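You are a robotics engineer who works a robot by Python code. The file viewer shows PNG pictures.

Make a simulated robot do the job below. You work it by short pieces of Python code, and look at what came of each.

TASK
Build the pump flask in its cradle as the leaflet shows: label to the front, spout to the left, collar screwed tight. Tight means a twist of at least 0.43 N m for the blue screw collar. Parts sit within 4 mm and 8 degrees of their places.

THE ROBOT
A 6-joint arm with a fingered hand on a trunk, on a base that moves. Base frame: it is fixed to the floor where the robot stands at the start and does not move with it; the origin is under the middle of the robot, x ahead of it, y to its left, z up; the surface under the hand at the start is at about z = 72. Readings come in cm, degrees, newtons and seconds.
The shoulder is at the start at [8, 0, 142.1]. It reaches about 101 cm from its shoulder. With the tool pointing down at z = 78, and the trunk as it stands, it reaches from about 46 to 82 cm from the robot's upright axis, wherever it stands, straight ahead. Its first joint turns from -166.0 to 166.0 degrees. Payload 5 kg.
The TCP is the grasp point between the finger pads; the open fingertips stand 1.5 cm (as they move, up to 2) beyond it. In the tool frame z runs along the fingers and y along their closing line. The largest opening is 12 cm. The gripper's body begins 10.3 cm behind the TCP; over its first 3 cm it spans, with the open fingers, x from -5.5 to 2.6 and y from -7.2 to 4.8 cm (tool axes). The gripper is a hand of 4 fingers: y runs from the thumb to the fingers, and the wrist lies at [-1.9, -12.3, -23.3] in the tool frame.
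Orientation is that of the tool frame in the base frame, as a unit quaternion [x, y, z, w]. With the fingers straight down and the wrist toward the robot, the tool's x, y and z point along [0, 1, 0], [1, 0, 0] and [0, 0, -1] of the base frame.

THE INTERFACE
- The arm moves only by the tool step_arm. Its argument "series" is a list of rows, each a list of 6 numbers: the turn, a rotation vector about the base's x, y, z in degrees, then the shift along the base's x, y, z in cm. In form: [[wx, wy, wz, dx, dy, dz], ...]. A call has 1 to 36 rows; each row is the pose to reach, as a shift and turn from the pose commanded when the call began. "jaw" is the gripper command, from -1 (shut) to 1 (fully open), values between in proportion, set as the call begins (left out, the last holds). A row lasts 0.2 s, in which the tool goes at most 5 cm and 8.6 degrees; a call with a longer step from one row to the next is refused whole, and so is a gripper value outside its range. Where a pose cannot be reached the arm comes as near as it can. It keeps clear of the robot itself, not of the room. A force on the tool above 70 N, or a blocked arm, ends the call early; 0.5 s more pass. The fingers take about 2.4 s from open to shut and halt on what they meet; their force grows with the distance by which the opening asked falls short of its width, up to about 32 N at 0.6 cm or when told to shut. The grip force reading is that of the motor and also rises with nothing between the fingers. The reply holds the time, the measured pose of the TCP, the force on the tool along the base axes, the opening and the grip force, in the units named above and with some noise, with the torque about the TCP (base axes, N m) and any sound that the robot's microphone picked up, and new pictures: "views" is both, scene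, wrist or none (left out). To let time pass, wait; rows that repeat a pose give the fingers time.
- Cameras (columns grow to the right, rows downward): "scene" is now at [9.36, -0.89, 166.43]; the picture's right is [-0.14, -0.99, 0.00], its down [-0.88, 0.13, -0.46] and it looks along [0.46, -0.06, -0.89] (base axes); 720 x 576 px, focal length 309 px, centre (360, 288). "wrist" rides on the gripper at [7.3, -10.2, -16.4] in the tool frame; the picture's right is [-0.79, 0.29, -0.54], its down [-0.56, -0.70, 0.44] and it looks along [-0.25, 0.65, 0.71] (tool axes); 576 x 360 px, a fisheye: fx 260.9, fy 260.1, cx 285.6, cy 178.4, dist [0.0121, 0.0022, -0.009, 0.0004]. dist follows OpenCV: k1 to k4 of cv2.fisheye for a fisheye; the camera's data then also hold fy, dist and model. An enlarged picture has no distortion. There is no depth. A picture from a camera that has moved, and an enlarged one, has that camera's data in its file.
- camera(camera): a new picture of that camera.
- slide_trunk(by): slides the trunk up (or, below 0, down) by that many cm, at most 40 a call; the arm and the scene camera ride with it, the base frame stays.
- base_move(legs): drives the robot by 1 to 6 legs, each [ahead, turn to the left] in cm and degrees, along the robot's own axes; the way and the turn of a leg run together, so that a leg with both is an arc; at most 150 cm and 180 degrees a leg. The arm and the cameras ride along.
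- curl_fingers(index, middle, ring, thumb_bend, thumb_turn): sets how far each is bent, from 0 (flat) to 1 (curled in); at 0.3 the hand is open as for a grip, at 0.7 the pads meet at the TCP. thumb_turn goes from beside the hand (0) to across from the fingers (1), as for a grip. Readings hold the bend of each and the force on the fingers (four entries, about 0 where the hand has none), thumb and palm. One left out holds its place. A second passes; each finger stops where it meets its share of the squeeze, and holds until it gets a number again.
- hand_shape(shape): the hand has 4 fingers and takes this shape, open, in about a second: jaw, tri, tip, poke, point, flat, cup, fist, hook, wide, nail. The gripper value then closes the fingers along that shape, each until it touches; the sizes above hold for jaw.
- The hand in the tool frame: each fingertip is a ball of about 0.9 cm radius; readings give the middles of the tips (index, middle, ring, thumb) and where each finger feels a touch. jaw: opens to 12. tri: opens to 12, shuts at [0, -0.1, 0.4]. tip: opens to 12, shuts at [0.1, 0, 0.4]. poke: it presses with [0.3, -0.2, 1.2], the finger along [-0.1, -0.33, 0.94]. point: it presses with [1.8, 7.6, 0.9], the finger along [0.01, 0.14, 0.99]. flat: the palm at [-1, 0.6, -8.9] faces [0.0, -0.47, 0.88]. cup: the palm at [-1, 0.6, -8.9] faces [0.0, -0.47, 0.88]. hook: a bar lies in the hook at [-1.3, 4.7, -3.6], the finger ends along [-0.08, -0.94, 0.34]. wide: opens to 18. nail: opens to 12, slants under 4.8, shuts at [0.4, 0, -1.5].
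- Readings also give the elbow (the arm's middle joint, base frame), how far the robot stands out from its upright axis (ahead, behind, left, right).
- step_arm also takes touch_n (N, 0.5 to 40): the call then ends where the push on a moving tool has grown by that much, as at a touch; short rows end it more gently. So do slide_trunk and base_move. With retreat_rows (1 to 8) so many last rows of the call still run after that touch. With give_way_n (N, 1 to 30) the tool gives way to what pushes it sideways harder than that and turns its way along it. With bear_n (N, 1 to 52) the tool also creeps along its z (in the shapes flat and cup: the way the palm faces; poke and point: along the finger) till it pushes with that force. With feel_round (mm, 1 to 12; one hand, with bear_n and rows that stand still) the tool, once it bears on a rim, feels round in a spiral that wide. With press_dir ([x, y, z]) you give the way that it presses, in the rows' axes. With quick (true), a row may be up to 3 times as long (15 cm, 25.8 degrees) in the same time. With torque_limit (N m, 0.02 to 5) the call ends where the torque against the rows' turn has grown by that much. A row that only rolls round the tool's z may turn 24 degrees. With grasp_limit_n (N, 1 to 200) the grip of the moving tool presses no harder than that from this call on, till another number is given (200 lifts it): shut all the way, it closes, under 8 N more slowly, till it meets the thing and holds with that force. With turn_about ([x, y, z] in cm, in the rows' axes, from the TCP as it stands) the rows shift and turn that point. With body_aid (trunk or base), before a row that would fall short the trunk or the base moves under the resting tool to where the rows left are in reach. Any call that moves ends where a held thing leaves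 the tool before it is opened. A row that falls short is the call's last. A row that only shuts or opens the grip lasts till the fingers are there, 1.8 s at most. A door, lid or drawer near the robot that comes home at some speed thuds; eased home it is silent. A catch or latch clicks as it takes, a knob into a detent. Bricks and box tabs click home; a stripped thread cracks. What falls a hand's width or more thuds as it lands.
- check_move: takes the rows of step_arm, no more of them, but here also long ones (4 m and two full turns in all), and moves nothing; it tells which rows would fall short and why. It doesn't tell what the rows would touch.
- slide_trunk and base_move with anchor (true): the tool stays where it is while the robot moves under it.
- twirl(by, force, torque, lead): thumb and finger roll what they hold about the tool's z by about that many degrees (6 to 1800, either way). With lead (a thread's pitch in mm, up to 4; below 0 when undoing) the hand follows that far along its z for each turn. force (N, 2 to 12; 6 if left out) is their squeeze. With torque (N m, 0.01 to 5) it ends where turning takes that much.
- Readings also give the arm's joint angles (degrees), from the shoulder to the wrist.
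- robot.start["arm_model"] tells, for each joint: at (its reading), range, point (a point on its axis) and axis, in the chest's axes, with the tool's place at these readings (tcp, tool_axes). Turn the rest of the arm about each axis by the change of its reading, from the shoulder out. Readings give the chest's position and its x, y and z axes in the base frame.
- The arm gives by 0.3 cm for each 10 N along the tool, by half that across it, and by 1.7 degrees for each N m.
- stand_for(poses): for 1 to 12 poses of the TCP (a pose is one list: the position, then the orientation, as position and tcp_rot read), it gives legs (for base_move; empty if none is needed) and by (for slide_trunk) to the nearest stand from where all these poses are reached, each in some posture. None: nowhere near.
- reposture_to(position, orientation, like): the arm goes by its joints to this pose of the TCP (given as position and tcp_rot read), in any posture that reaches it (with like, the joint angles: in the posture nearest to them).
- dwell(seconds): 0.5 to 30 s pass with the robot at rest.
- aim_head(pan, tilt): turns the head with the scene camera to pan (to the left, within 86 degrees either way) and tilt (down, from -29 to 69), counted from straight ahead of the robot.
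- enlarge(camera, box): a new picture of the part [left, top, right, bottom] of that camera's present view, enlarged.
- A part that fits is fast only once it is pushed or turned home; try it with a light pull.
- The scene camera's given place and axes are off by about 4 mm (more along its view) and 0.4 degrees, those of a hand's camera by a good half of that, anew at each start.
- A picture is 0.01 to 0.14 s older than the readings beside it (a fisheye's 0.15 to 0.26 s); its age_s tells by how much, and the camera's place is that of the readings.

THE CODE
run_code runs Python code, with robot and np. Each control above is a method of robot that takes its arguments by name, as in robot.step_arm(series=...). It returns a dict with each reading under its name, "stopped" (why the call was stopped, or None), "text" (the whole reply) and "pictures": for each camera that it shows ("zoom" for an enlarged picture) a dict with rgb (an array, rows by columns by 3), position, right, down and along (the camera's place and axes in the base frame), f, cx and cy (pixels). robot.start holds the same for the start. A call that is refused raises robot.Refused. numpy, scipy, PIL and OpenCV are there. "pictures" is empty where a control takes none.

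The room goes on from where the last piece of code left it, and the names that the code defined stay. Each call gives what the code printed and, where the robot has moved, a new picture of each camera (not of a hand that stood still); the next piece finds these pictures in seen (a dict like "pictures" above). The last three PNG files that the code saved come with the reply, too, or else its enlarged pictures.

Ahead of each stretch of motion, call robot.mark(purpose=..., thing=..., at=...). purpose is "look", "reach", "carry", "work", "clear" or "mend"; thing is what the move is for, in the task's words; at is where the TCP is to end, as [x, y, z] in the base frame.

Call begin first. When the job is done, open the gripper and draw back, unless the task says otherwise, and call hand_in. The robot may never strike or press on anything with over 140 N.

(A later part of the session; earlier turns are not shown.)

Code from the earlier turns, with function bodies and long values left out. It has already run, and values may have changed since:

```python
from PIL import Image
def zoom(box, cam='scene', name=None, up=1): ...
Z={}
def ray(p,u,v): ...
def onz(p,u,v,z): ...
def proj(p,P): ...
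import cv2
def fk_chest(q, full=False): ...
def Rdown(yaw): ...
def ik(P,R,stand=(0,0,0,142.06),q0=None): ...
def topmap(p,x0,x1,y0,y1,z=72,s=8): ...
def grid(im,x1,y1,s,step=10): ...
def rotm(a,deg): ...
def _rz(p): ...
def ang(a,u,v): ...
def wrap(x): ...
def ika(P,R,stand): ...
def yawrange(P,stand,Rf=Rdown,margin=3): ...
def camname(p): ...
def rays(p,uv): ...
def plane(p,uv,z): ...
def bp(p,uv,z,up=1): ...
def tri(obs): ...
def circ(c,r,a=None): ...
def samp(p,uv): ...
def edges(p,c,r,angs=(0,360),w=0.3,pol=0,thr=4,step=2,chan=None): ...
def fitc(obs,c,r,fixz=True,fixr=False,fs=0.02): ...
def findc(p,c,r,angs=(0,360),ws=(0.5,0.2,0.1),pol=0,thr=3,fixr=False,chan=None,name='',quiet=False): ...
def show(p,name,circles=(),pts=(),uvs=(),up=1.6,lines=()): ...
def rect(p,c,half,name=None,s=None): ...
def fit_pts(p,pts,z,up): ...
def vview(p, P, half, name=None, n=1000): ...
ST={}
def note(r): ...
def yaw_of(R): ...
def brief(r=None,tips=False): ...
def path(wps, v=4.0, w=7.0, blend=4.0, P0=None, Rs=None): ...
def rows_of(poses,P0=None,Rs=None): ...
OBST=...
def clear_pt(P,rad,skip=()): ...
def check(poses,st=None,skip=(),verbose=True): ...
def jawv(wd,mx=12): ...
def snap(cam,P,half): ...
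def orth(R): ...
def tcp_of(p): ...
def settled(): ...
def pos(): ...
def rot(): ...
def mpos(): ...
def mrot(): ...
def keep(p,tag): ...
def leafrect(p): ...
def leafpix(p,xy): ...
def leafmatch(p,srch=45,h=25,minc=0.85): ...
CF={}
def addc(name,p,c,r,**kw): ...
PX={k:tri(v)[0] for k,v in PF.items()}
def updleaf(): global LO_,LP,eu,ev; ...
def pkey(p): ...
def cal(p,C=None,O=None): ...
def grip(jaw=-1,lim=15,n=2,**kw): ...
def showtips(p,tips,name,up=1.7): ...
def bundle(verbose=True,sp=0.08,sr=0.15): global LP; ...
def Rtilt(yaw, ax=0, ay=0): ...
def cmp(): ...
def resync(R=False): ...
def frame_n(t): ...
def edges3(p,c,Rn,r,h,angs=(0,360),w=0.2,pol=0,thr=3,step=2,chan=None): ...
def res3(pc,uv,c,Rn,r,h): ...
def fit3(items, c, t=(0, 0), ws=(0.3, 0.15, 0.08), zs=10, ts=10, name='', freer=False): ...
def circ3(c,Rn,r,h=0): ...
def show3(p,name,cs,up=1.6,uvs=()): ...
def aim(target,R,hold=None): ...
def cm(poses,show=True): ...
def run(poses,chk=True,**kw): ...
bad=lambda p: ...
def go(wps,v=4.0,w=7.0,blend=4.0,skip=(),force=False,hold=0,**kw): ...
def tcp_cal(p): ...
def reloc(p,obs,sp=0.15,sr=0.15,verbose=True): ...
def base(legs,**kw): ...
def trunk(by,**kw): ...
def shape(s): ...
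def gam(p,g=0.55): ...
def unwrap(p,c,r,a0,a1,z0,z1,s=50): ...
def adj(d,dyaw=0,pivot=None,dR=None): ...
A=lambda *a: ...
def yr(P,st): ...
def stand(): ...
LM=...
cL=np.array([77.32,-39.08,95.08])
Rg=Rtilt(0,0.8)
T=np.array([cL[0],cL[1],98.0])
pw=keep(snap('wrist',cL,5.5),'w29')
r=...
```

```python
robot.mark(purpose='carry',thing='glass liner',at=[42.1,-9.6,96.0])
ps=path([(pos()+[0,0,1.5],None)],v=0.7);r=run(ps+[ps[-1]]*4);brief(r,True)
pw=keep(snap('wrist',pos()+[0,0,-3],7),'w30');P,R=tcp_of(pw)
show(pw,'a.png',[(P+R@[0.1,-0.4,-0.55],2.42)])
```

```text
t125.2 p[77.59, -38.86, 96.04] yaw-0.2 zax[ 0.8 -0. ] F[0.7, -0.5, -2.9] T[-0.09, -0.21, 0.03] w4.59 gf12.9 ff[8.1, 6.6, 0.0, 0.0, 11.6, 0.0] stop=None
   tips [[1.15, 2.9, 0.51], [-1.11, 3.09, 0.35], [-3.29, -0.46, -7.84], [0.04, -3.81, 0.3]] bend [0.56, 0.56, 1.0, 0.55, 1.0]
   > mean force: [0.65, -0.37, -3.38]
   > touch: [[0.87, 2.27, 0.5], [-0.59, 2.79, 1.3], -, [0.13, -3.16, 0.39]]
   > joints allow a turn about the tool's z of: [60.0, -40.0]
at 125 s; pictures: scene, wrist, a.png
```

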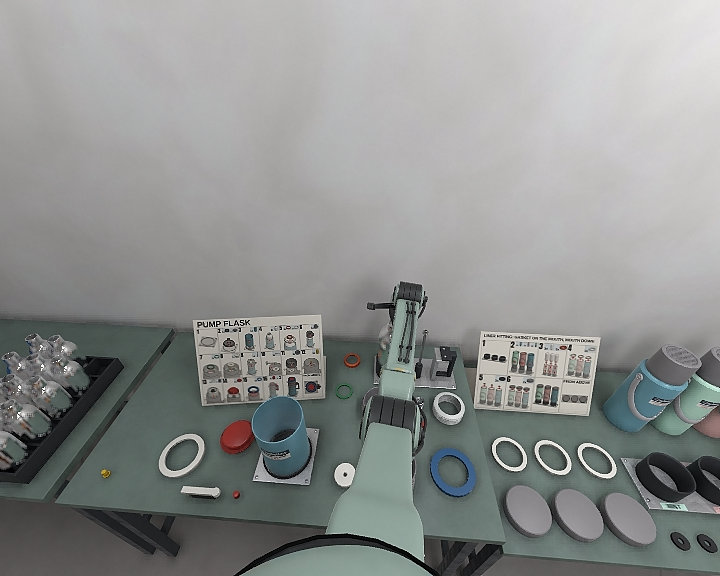

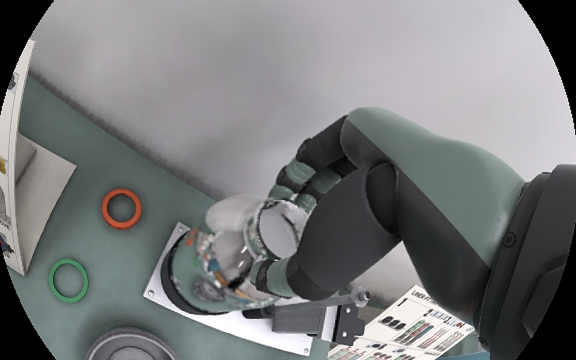

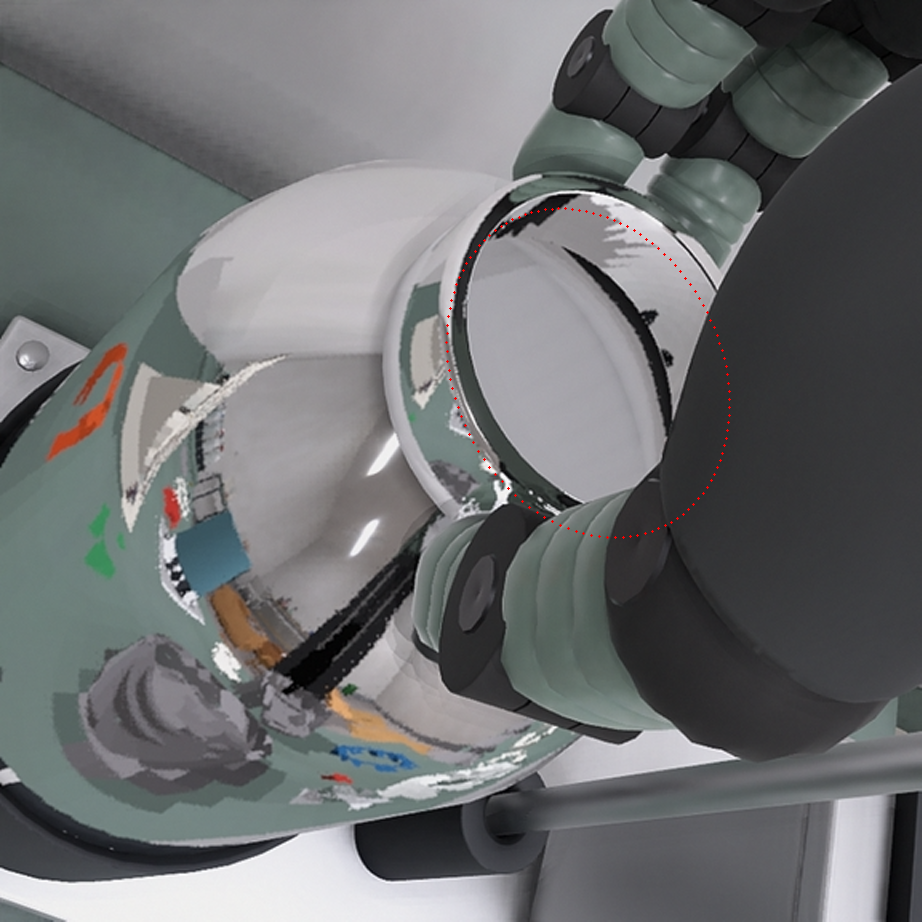

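```python
robot.mark(purpose='mend',thing='glass liner',at=(pos()+[-0.3,0,-1.1]).tolist())
r=go([(pos()+[0,0,-1.7],None)],v=0.4,touch_n=3.5,skip=('liner',))
r=run([(pos(),rot())],jaw=jawv(6.4));brief(r,True)
P0=pos();r=run([(P0+[-0.15,0,0.25],rot()),(P0+[-0.25,0,0.42],rot())])
r=grip(lim=13,n=5)
if r['gripper_force']<10: r=note(robot.dwell(seconds=0.6));brief(r,True)
```

```text
n 7 joint margin (np.float64(51.3), 6, [20.0, 45.0, 0.0, 53.0, 3.0, -61.0, -5.0]) arm clear (np.float64(6.7), 6, 'palm', 'tube') open-finger clear (np.float64(8.2), 6, 'tube')
t127.4 p[77.47, -38.89, 94.71] yaw-0.2 zax[ 0.7 -0.1] F[0.2, 0.0, -1.2] T[-0.06, -0.11, -0.01] w4.7 gf13.7 ff[7.9, 6.8, 0.1, 0.0, 11.9, 0.0] stop=stopped in row 7: the force on the tool changed by as much as was asked; the commanded pose now lies on the row's line, as far along as the tool got
   > touch: [[0.83, 2.26, 0.41], [-0.51, 2.66, 1.24], -, [0.15, -3.16, 0.42]]
   > joints allow a turn about the tool's z of: [60.0, -40.0]
   > stopped in row 7: the force on the tool changed by as much as was asked; the commanded pose now lies on the row's line, as far along as the tool got
t129.6 p[77.47, -38.91, 94.68] yaw-0.2 zax[ 0.7 -0.1] F[0.3, 0.0, -0.1] T[0.01, 0.02, -0.03] w6.47 gf0.0 ff[0.0, 0.0, 0.0, 0.0, 0.3, 0.0] stop=None
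   tips [[1.18, 3.99, 0.51], [-1.1, 4.1, 0.4], [-3.34, -0.78, -6.51], [0.17, -4.3, 0.41]] bend [0.49, 0.49, 0.95, 0.48, 1.0]
   > mean force: [-0.02, -0.19, 0.12]
   > joints allow a turn about the tool's z of: [60.0, -40.0]
t132.4 p[77.28, -38.89, 95.06] yaw-0.2 zax[ 0.7 -0.1] F[-1.7, -0.2, 0.3] T[-0.03, 0.02, 0.0] w4.59 gf12.9 ff[5.9, 6.4, 0.0, 0.1, 12.5, 0.1] stop=None
   tips [[1.17, 3.13, 0.5], [-1.09, 3.0, 0.52], [-3.31, -0.73, -7.62], [0.02, -3.61, 0.47]] bend [0.55, 0.55, 1.0, 0.54, 1.0]
   > mean force: [-0.28, 0.18, 0.19]
   > touch: [[0.89, 2.51, 0.6], [-0.97, 2.42, 0.46], -, [0.05, -2.88, 0.4]]
   > joints allow a turn about the tool's z of: [60.0, -40.0]
at 132 s; pictures: scene, wrist
```

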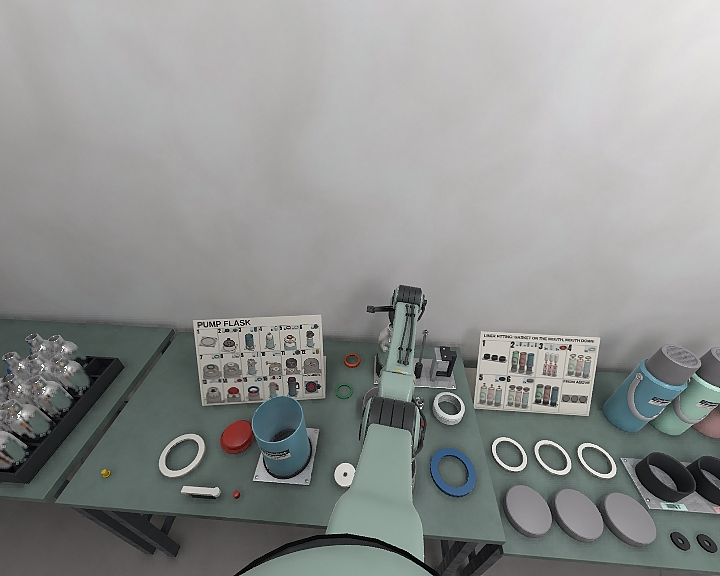

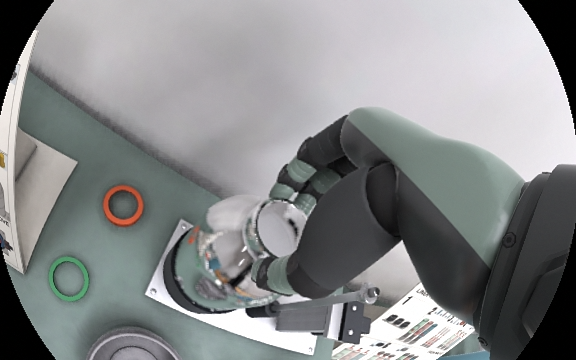

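```python
robot.mark(purpose='carry',thing='glass liner',at=[42.1,-9.6,96.5])
ps=path([(pos()+[0,0,1.5],None)],v=0.7);r=run(ps+[ps[-1]]*2);brief(r,True)
a=keep(zoom([235,185,335,285],cam='wrist'),'w31')
r=note(robot.dwell(seconds=1.5));brief(r,True)
b=keep(zoom([235,185,335,285],cam='wrist'),'w32')
ga=cv2.cvtColor(a['rgb'],cv2.COLOR_RGB2GRAY);gb=cv2.cvtColor(b['rgb'],cv2.COLOR_RGB2GRAY)
Image.fromarray(cv2.resize(np.dstack([ga,gb,gb]),None,fx=1.6,fy=1.6)).save('a.png')
P,R=tcp_of(b);show(b,'b.png',[(P+R@[0.0,-0.15,-0.3],2.42),(P+R@[0.0,-0.15,-0.3],2.75)])
```

```text
t133.9 p[77.3, -38.85, 96.38] yaw-0.2 zax[ 0.7 -0.1] F[-0.5, -0.1, -3.9] T[0.0, -0.04, -0.01] w4.53 gf12.7 ff[5.7, 6.2, 0.0, 0.0, 11.7, 0.0] stop=None
   tips [[1.17, 3.13, 0.5], [-1.09, 3.0, 0.52], [-3.33, -0.53, -7.83], [0.02, -3.61, 0.47]] bend [0.55, 0.55, 1.0, 0.54, 1.0]
   > mean force: [-0.05, -0.26, -3.46]
   > touch: [[0.91, 2.51, 0.51], [-0.93, 2.51, 0.5], -, [-0.07, -2.86, 0.45]]
   > joints allow a turn about the tool's z of: [60.0, -40.0]
t135.4 p[77.3, -38.85, 96.37] yaw-0.2 zax[ 0.7 -0.1] F[0.8, -0.1, -3.8] T[-0.03, 0.02, -0.03] w4.53 gf13.1 ff[5.6, 6.2, 0.0, 0.0, 11.6, 0.0] stop=None
   tips [[1.17, 3.13, 0.5], [-1.09, 3.0, 0.52], [-3.33, -0.53, -7.83], [0.02, -3.61, 0.47]] bend [0.55, 0.55, 1.0, 0.54, 1.0]
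   > mean force: [-0.12, 0.15, -3.58]
   > touch: [[0.83, 2.54, 0.51], [-0.96, 2.5, 0.44], -, [-0.03, -2.78, 0.37]]
at 135 s; pictures: scene, wrist, a.png, b.png
```

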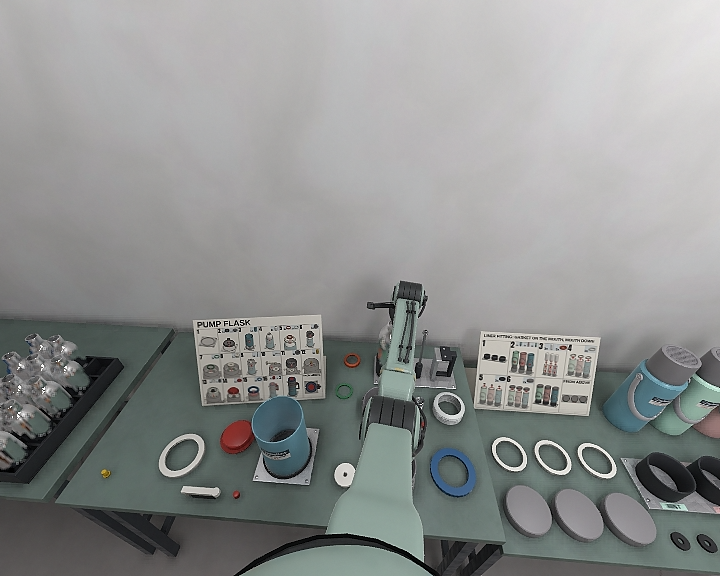

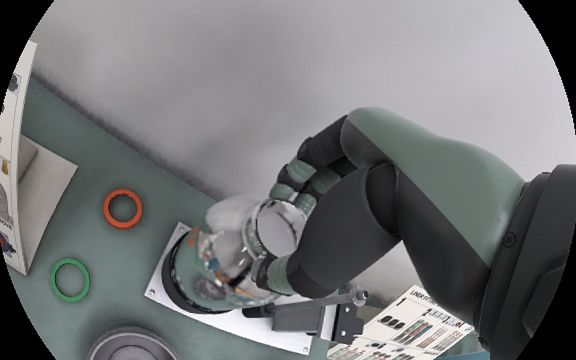

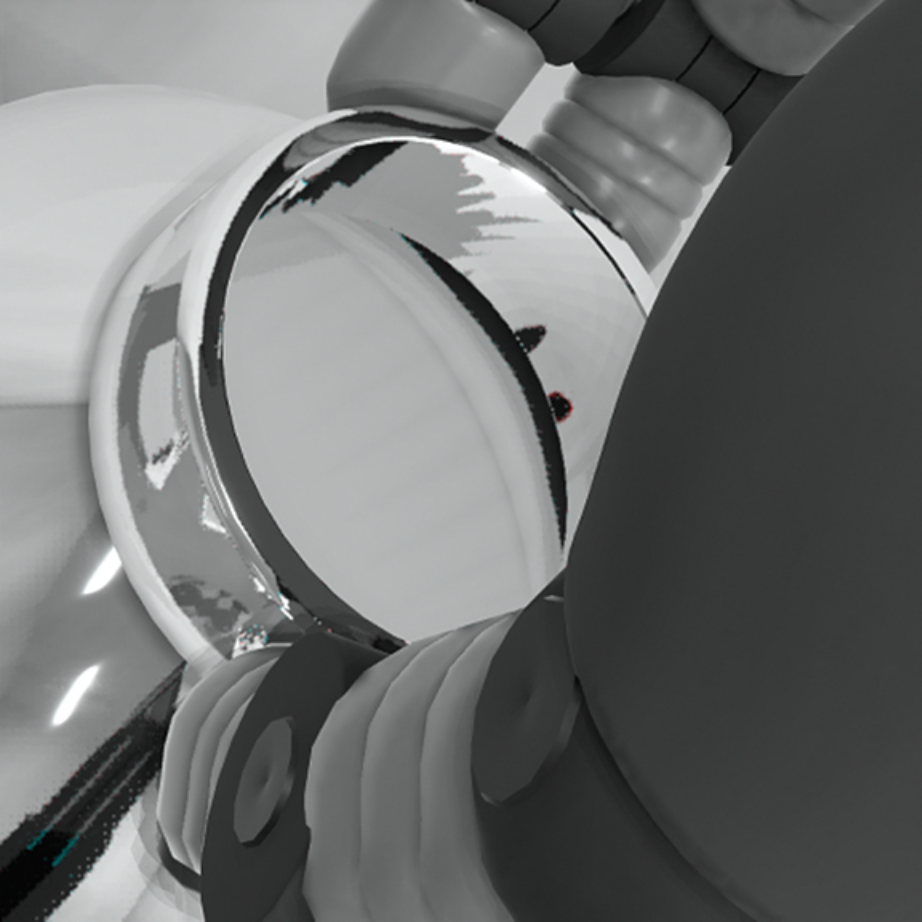

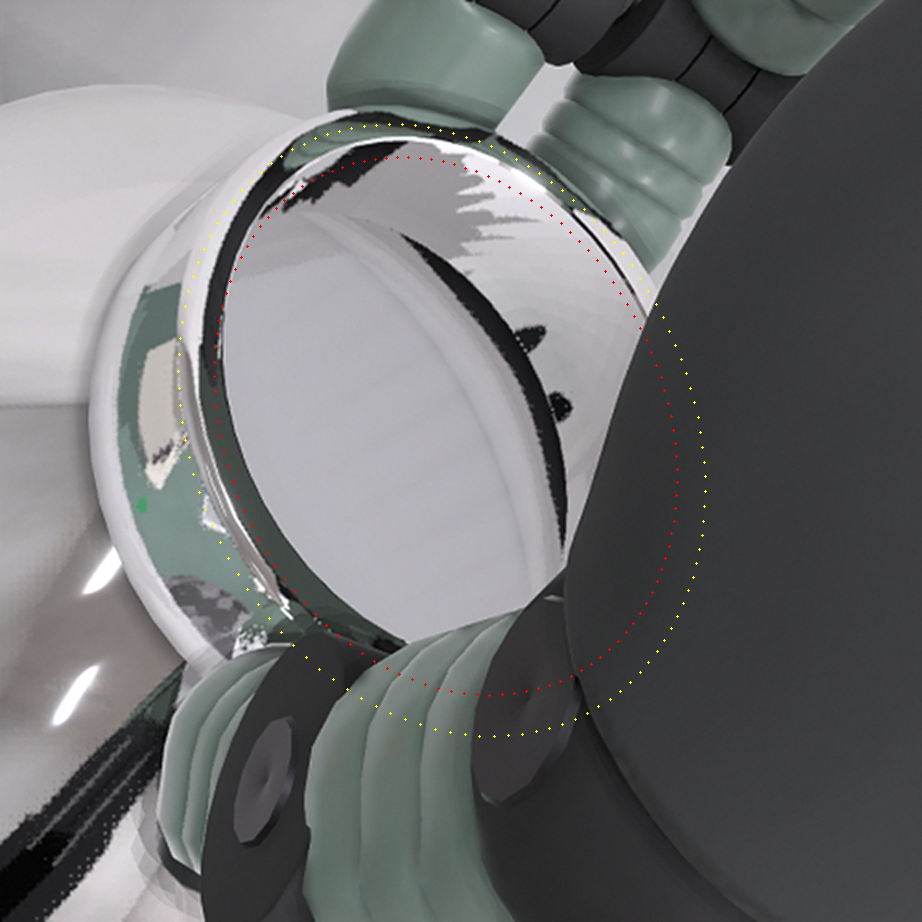

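```python
HOLD=np.array([0.0,-0.1,-0.3])
OBST['liner']=('cyl',77.2,-39.1,6,79.6)
r=trunk(13.9)
AXc=np.array([42.07,-9.62])
Rp=Rtilt(-8,0.8);T=aim([AXc[0],AXc[1],116.8],Rp)+[0,0.25,0]
robot.mark(purpose='carry',thing='glass liner',at=[T[0],T[1],96.5])
r=go([([68,-36,115],Rtilt(-1,0.8)),([50,-20,117],Rtilt(-5,0.8)),(T,Rp)],v=3.0,blend=8,hold=3);cmp()
pw=keep(zoom([120,150,330,360],cam='wrist'),'w33');P,R=tcp_of(pw);ps_=keep(snap('scene',(42,-9.6,100),16),'s33')
ct=P+R@HOLD
cs=[circ(ct,2.42),circ(ct-[0,0,7],5.4),circ(ct-[0,0,19],5.4),circ((AXc[0],AXc[1],92.55),6.3)]
show3(pw,'a.png',cs);show3(ps_,'b.png',cs)
```

```text
t137.7 p[77.37, -38.92, 110.15] yaw-0.2 zax[0.7 0.1] F[0.0, -0.2, -3.7] T[-0.02, 0.01, 0.0] w4.53 gf13.0 ff[5.7, 6.4, 0.0, 0.1, 11.7, 0.1] stop=None
   > touch: [[0.92, 2.54, 0.49], [-0.92, 2.51, 0.47], -, [-0.03, -2.85, 0.45]]
chest [-8.58, -37.99, 156.06]
n 19 joint margin (np.float64(7.7), 18, [-25.0, 14.0, 0.0, 122.0, -29.0, -107.0, 33.0]) arm clear (np.float64(21.8), 0, 'palm', 'tube') open-finger clear (np.float64(15.5), 0, 'tube')
t142.2 p[42.47, -9.1, 116.55] yaw-7.5 zax[ 0.7 -0.1] F[0.7, -0.6, -4.4] T[-0.02, -0.02, -0.05] w4.55 gf12.9 ff[5.8, 6.3, 0.1, 0.1, 11.6, 0.1] stop=None
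   > mean force: [-0.21, -0.16, -3.82]
   > touch: [[0.91, 2.51, 0.54], [-0.9, 2.6, 0.43], -, [0.0, -2.81, 0.33]]
   > joints allow a turn about the tool's z of: [20.0, -100.0]
cmd [ 42.17  -9.38 116.5 ] read-cmd [0.3  0.28 0.05] cam-cmd [0.13 0.27 0.12] fk-cmd [0.21 0.35 0.15] rot cam-cmd [-0.16  0.04  0.47] rot read-cmd [-0.02  0.07  0.46] [-8.72, -37.92, 156.03] [-8.94, -37.67, 15.7]
at 142 s; pictures: scene, wrist, a.png, b.png
```

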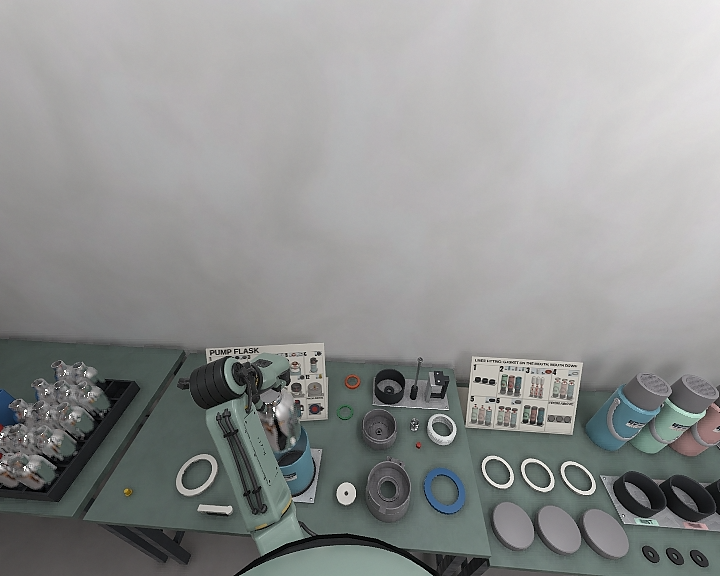

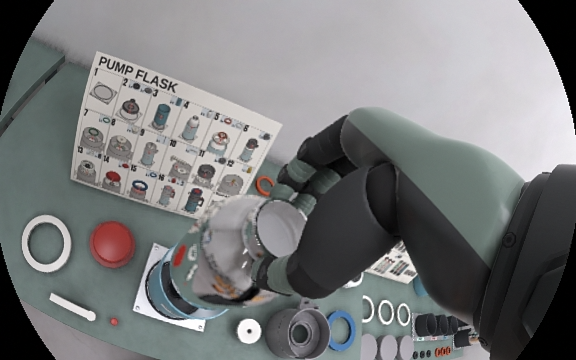

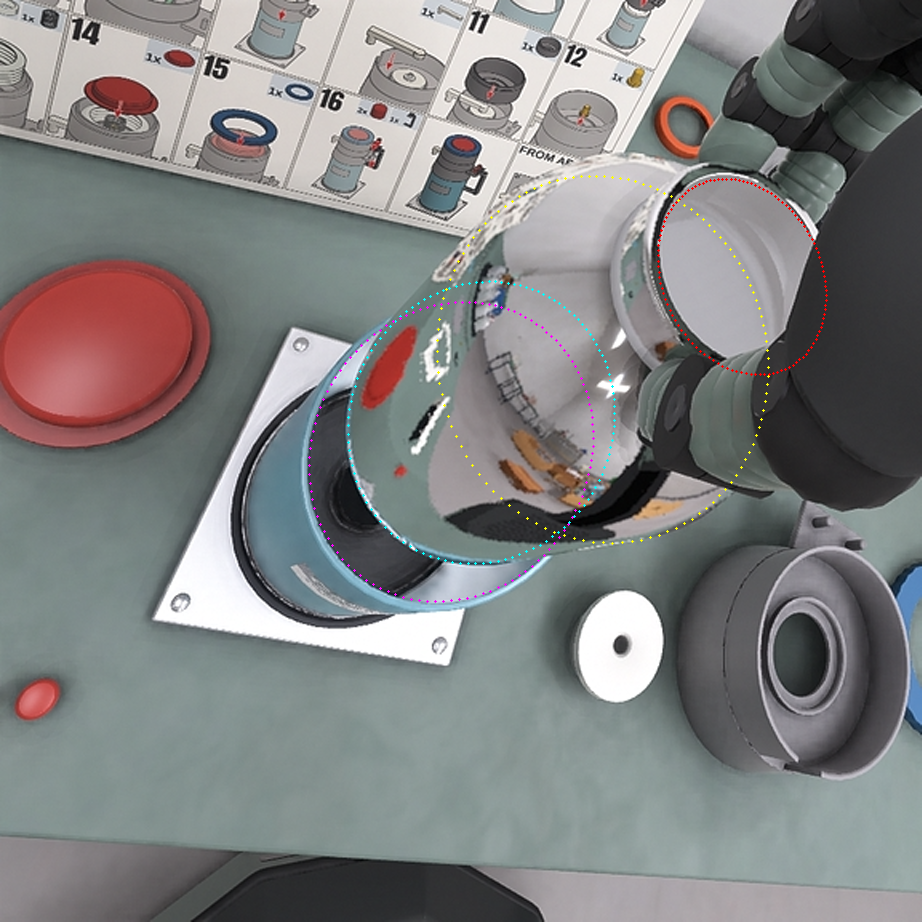

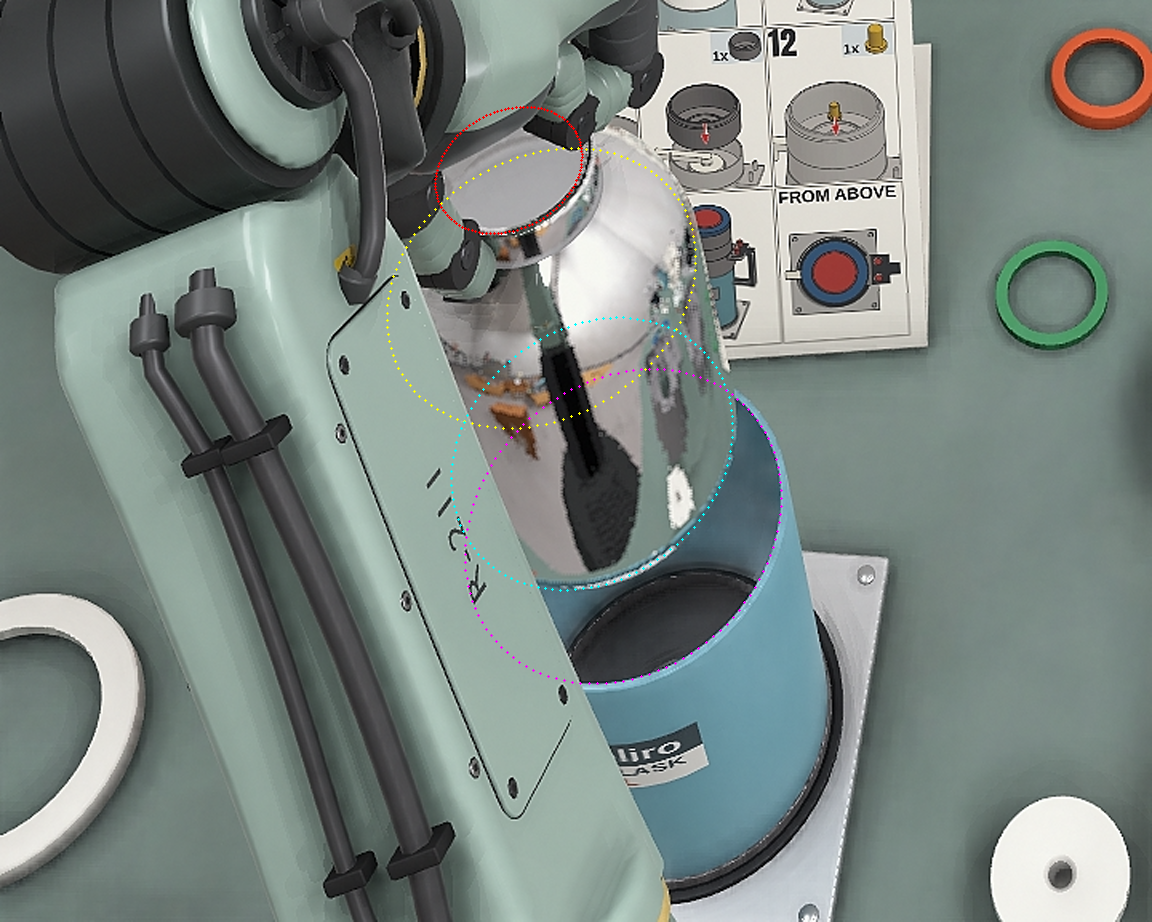

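```python
cb,Rb,E=fit3([(Z['w33'],5.4,0,(100,190),0),(Z['s33'],5.4,0,(180,270),0)],ct-[0,0,19],ws=(0.2,0.1),zs=0.5,ts=0.01,name='liner low')
resync()
T=pos()+np.r_[AXc-0.5*(cb[:2]+ct[:2]),0]
ps=path([(T+[0,0,-1],None),(T+[0,0,-17.8],Rtilt(-28,0.8))],v=2.2,blend=1);check(ps,skip=('stack',))
r=run(ps+[ps[-1]]*3);brief(r);cmp()
pw=keep(zoom([150,150,360,360],cam='wrist'),'w34');P,R=tcp_of(pw);ps_=keep(snap('scene',(42,-9.6,95),9),'s34')
ct=P+R@HOLD
cs=[circ(ct,2.42),circ(ct-[0,0,1.85],2.75),circ(ct-[0,0,6],5.4),circ((AXc[0],AXc[1],92.55),6.3)]
show3(pw,'a.png',cs);show3(ps_,'b.png',cs);print(ct)
```

```text
liner low c [42.232 -8.999 97.968] tilt(rx,ry) [0. 0.] dr 0.0 n 67 [45, 43] rms 0.02
n 11 joint margin (np.float64(8.7), 0, [-25.0, 14.0, 0.0, 122.0, -29.0, -106.0, 33.0]) arm clear (np.float64(30.7), 10, 'palm', 'shoulder') open-finger clear (np.float64(22.2), 10, 'leaflet')
t145.1 p[42.38, -9.61, 98.75] yaw-28.0 zax[ 1.  -0.6] F[-0.8, 0.1, -3.4] T[-0.04, 0.0, 0.0] w4.55 gf13.0 ff[6.0, 6.4, 0.1, 0.0, 11.5, 0.1] stop=None
   > mean force: [0.05, -0.16, -3.91]
   > touch: [[0.88, 2.54, 0.55], [-0.85, 2.51, 0.56], -, [-0.02, -2.83, 0.37]]
   > joints allow a turn about the tool's z of: [40.0, -170.0]
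cmd [42.16 -9.68 98.82] read-cmd [ 0.22  0.07 -0.07] cam-cmd [-0.05  0.01 -0.06] fk-cmd [ 0.09  0.13 -0.12] rot cam-cmd [-0.25 -0.28  0.07] rot read-cmd [-0.21 -0.32  0.01] [-8.69, -37.9, 156.03] [-8.94, -37.67, 15.7]
[42.01574246 -9.62535924 99.05369882]
at 145 s; pictures: scene, wrist, a.png, b.png
```

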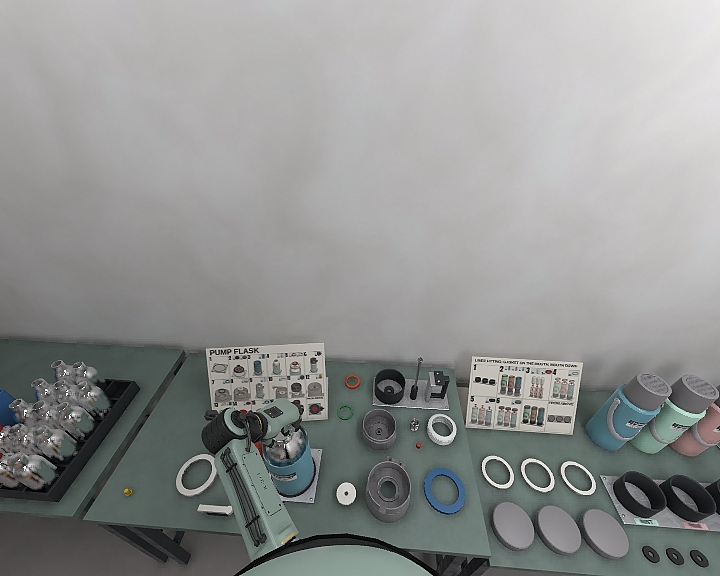

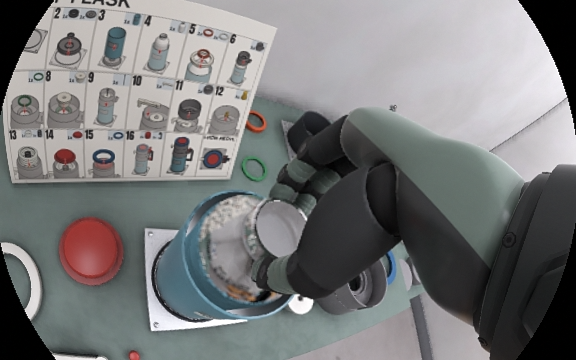

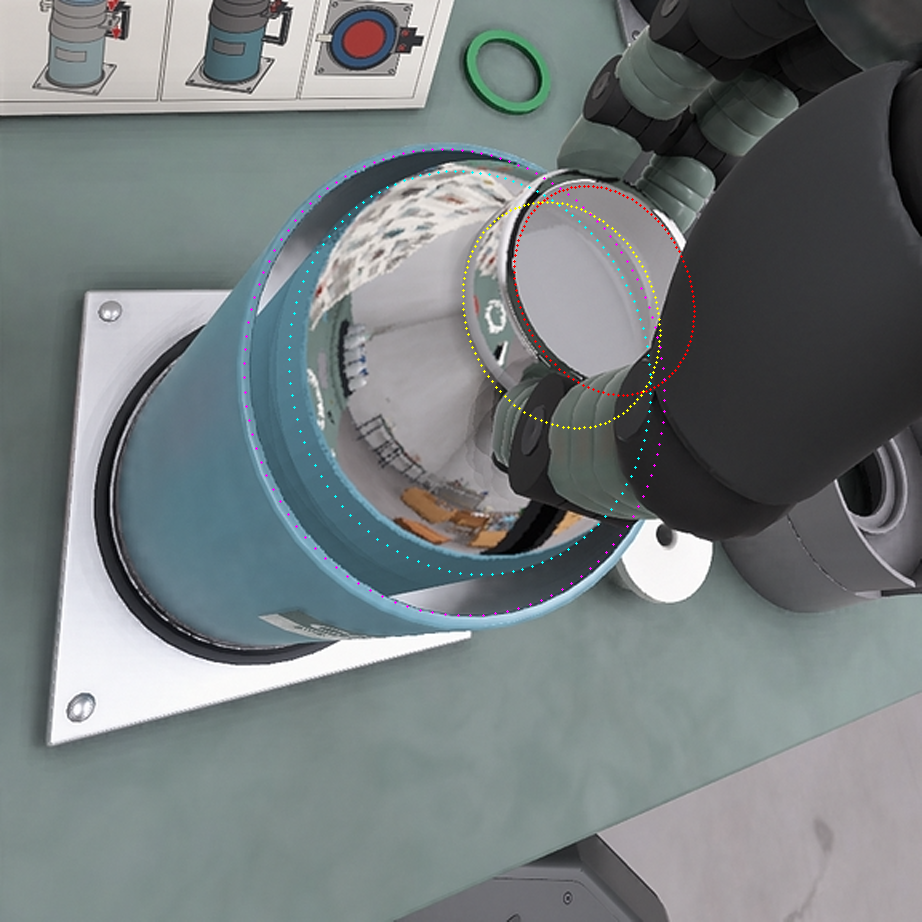

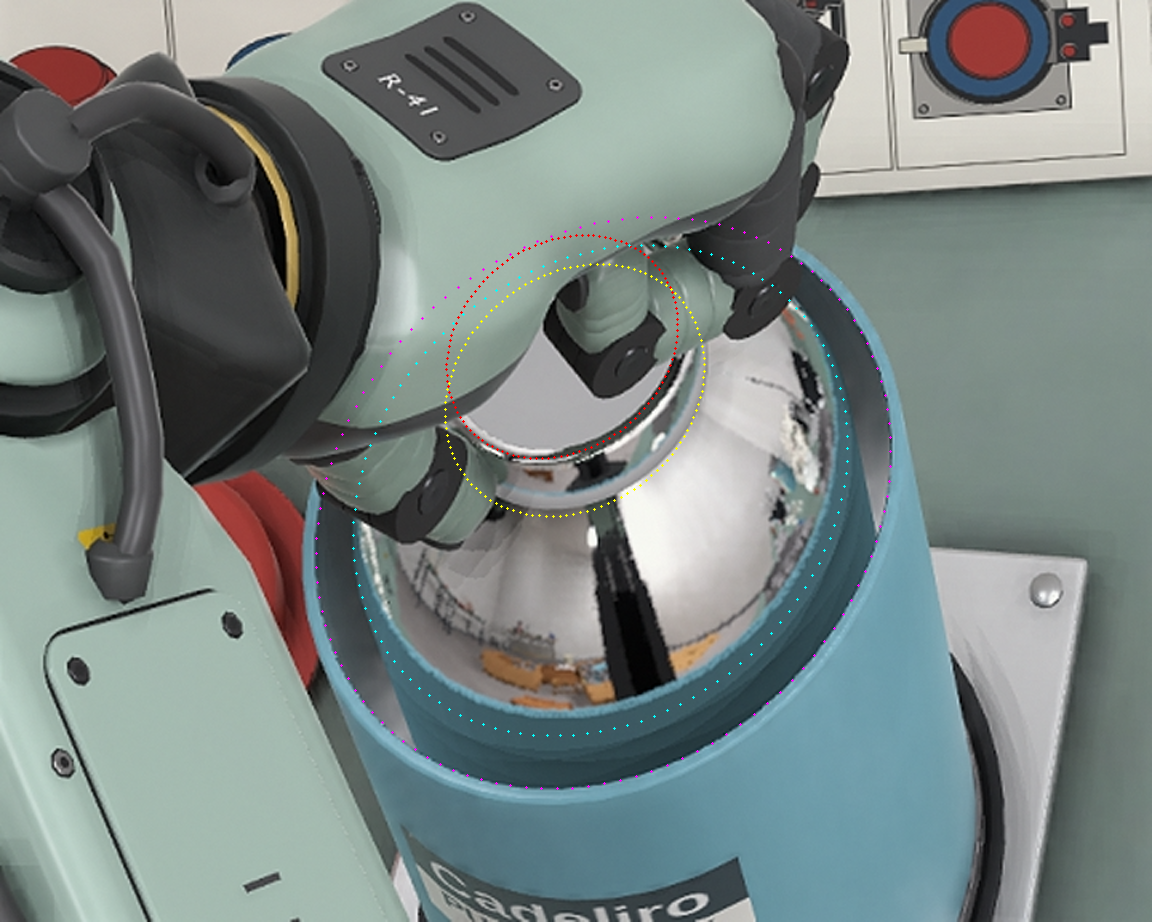

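```python
resync()
r=go([(pos()+[0.0,-0.05,-3.6],None)],v=0.3,touch_n=3.5,skip=('stack',));brief(r,True)
r=note(robot.dwell(seconds=0.5));brief(r);cmp()
pw=keep(zoom([150,150,360,360],cam='wrist'),'w35');P,R=tcp_of(pw);ps_=keep(snap('scene',(42,-9.6,95),9),'s35')
ct=P+R@HOLD;print(ct)
cs=[circ(ct,2.42),circ(ct-[0,0,1.7],2.75),circ((AXc[0],AXc[1],92.55),6.3)]
show3(pw,'a.png',cs);show3(ps_,'b.png',cs)
```

```text
n 15 joint margin (np.float64(23.0), 0, [-29.0, 8.0, 0.0, 98.0, -36.0, -92.0, 67.0]) arm clear (np.float64(27.8), 14, 'palm', 'shoulder') open-finger clear (np.float64(20.3), 14, 'shoulder')
t147.9 p[42.3, -9.73, 96.37] yaw-28.0 zax[ 1.  -0.5] F[0.3, 0.5, -1.6] T[-0.03, 0.01, -0.01] w4.55 gf12.8 ff[5.9, 6.8, 0.0, 0.0, 12.2, 0.0] stop=stopped in row 12: the force on the tool changed by as much as was asked; the commanded pose now lies on the row's line, as far along as the tool got
   > touch: [[0.91, 2.44, 0.47], [-0.86, 2.53, 0.49], -, [0.02, -2.86, 0.43]]
   > joints allow a turn about the tool's z of: [50.0, -190.0]
   > stopped in row 12: the force on the tool changed by as much as was asked; the commanded pose now lies on the row's line, as far along as the tool got
t147.9 p[42.3, -9.73, 96.37] yaw-28.0 zax[ 1.  -0.5] F[0.3, 0.5, -1.6] T[-0.03, 0.01, -0.01] w4.55 gf12.8 ff[5.9, 6.8, 0.0, 0.0, 12.2, 0.0] stop=stopped in row 12: the force on the tool changed by as much as was asked; the commanded pose now lies on the row's line, as far along as the tool got
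   tips [[1.08, 3.06, 0.46], [-1.09, 3.0, 0.52], [-3.33, -0.53, -7.83], [0.02, -3.61, 0.47]] bend [0.55, 0.55, 1.0, 0.54, 1.0]
   > touch: [[0.91, 2.44, 0.47], [-0.86, 2.53, 0.49], -, [0.02, -2.86, 0.43]]
   > joints allow a turn about the tool's z of: [50.0, -190.0]
   > stopped in row 12: the force on the tool changed by as much as was asked; the commanded pose now lies on the row's line, as far along as the tool got
t148.4 p[42.04, -9.67, 96.38] yaw-28.0 zax[ 1.  -0.6] F[-0.4, -0.2, -2.7] T[0.01, -0.01, 0.01] w4.55 gf13.0 ff[6.2, 6.7, 0.0, 0.0, 12.2, 0.0] stop=None
   > mean force: [-0.1, -0.22, -2.1]
   > touch: [[0.91, 2.44, 0.55], [-0.86, 2.46, 0.46], -, [0.07, -2.76, 0.39]]
cmd [42.01 -9.69 96.41] read-cmd [ 0.03  0.02 -0.03] cam-cmd [-0.09  0.04 -0.02] fk-cmd [ 0.04  0.03 -0.  ] rot cam-cmd [-0.07 -0.07  0.1 ] rot read-cmd [-0.14 -0.15  0.04] [-8.72, -37.93, 156.03] [-8.94, -37.67, 15.7]
[41.82358134 -9.59777984 96.68975978]
at 148 s; pictures: scene, wrist, a.png, b.png
```

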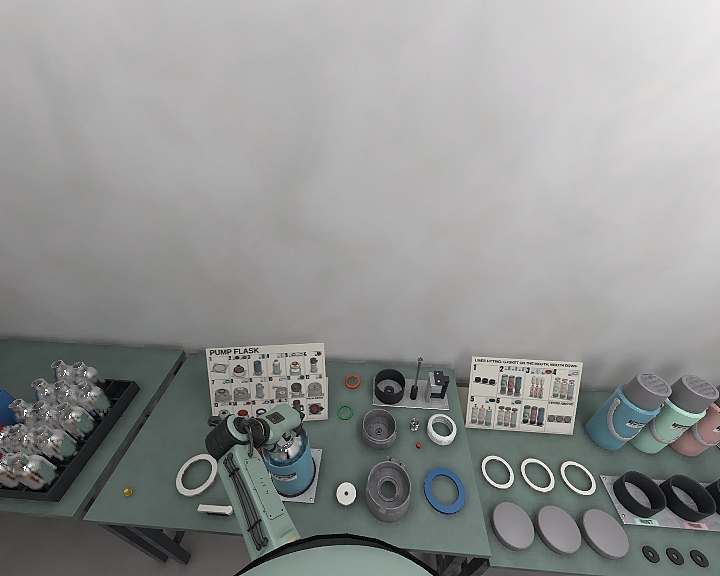

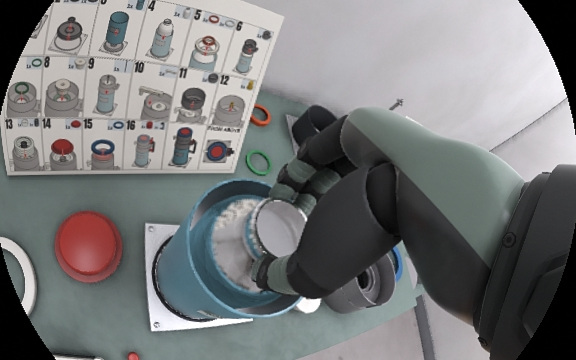

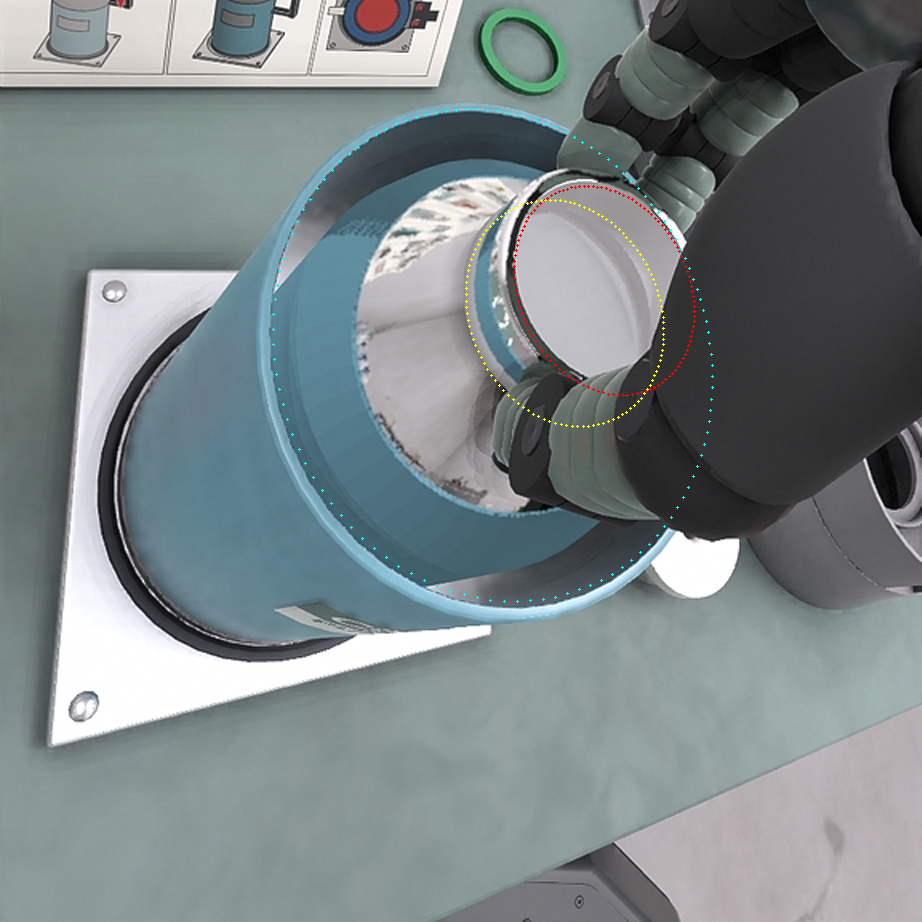

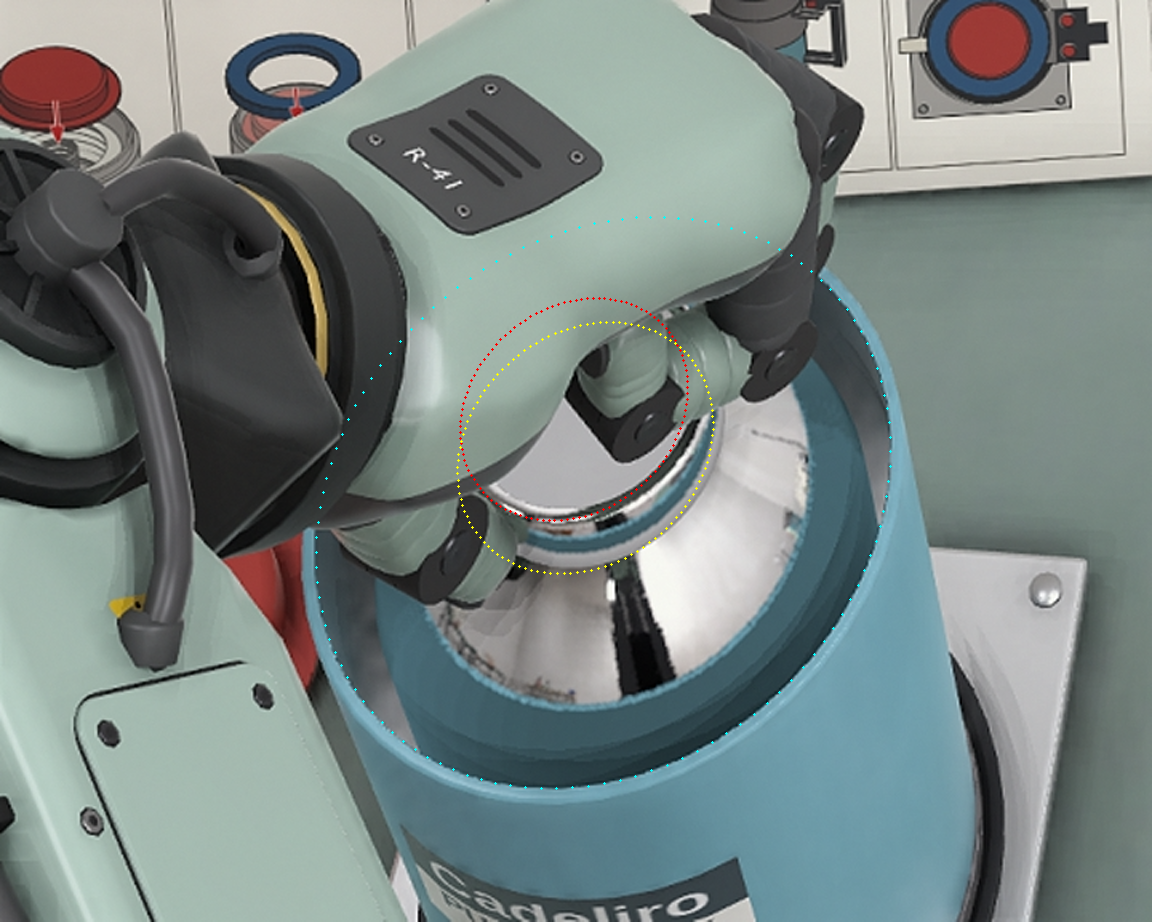

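```python
keep(snap('scene',(77.2,-39.1,76),8),'cupS');keep(snap('scene',(40,-41,77),10),'shS3');keep(snap('scene',(80,-23,73),5),'orS3')
cSh=tri([(Z['shS'],A(680,366)),(Z['shW2'],A(515,385))])[0];print(cSh)
c1,Rn,E=fit3([(Z['shS'],6.6,0,[(-170,170)],1),(Z['shS2'],6.6,0,(-160,160),1),(Z['sh'],6.6,0,(-170,170),1),(Z['shW2'],6.6,0,(-40,150),1)],(39.7,-40.7,82),ws=(0.6,0.3,0.12,0.06),freer=True,ts=0.01,name='wall top inner')
c2,Rn,E=fit3([(Z['shS'],2.35,0,(0,360),1),(Z['shS2'],2.35,0,(0,360),1),(Z['sh'],2.35,0,(0,360),1),(Z['shW2'],2.35,0,(0,360),1)],(c1[0],c1[1],78.3),ws=(0.5,0.3,0.12,0.06),freer=True,ts=0.01,name='hole')
show(Z['cupS'],'a.png');show3(Z['shS3'],'b.png',[circ(c1,6.6),circ(c2,2.35)]);conv=vview(Z['orS3'],[80,-23.3,73],4,'c.png',n=800)
```

```text
[ 40.03262229 -41.32790375  79.34943187]
wall top inner c [ 39.658 -40.608  81.364] tilt(rx,ry) [-0. -0.] dr -0.495 n 574 [165, 160, 165, 84] rms 0.014
hole c [ 39.589 -40.578  77.568] tilt(rx,ry) [-0. -0.] dr 0.091 n 708 [180, 180, 180, 180] rms 0.021
vview px/cm 100.0 angle from vertical 35.5 dist 135.7
at 148 s; pictures: a.png, b.png, c.png
```

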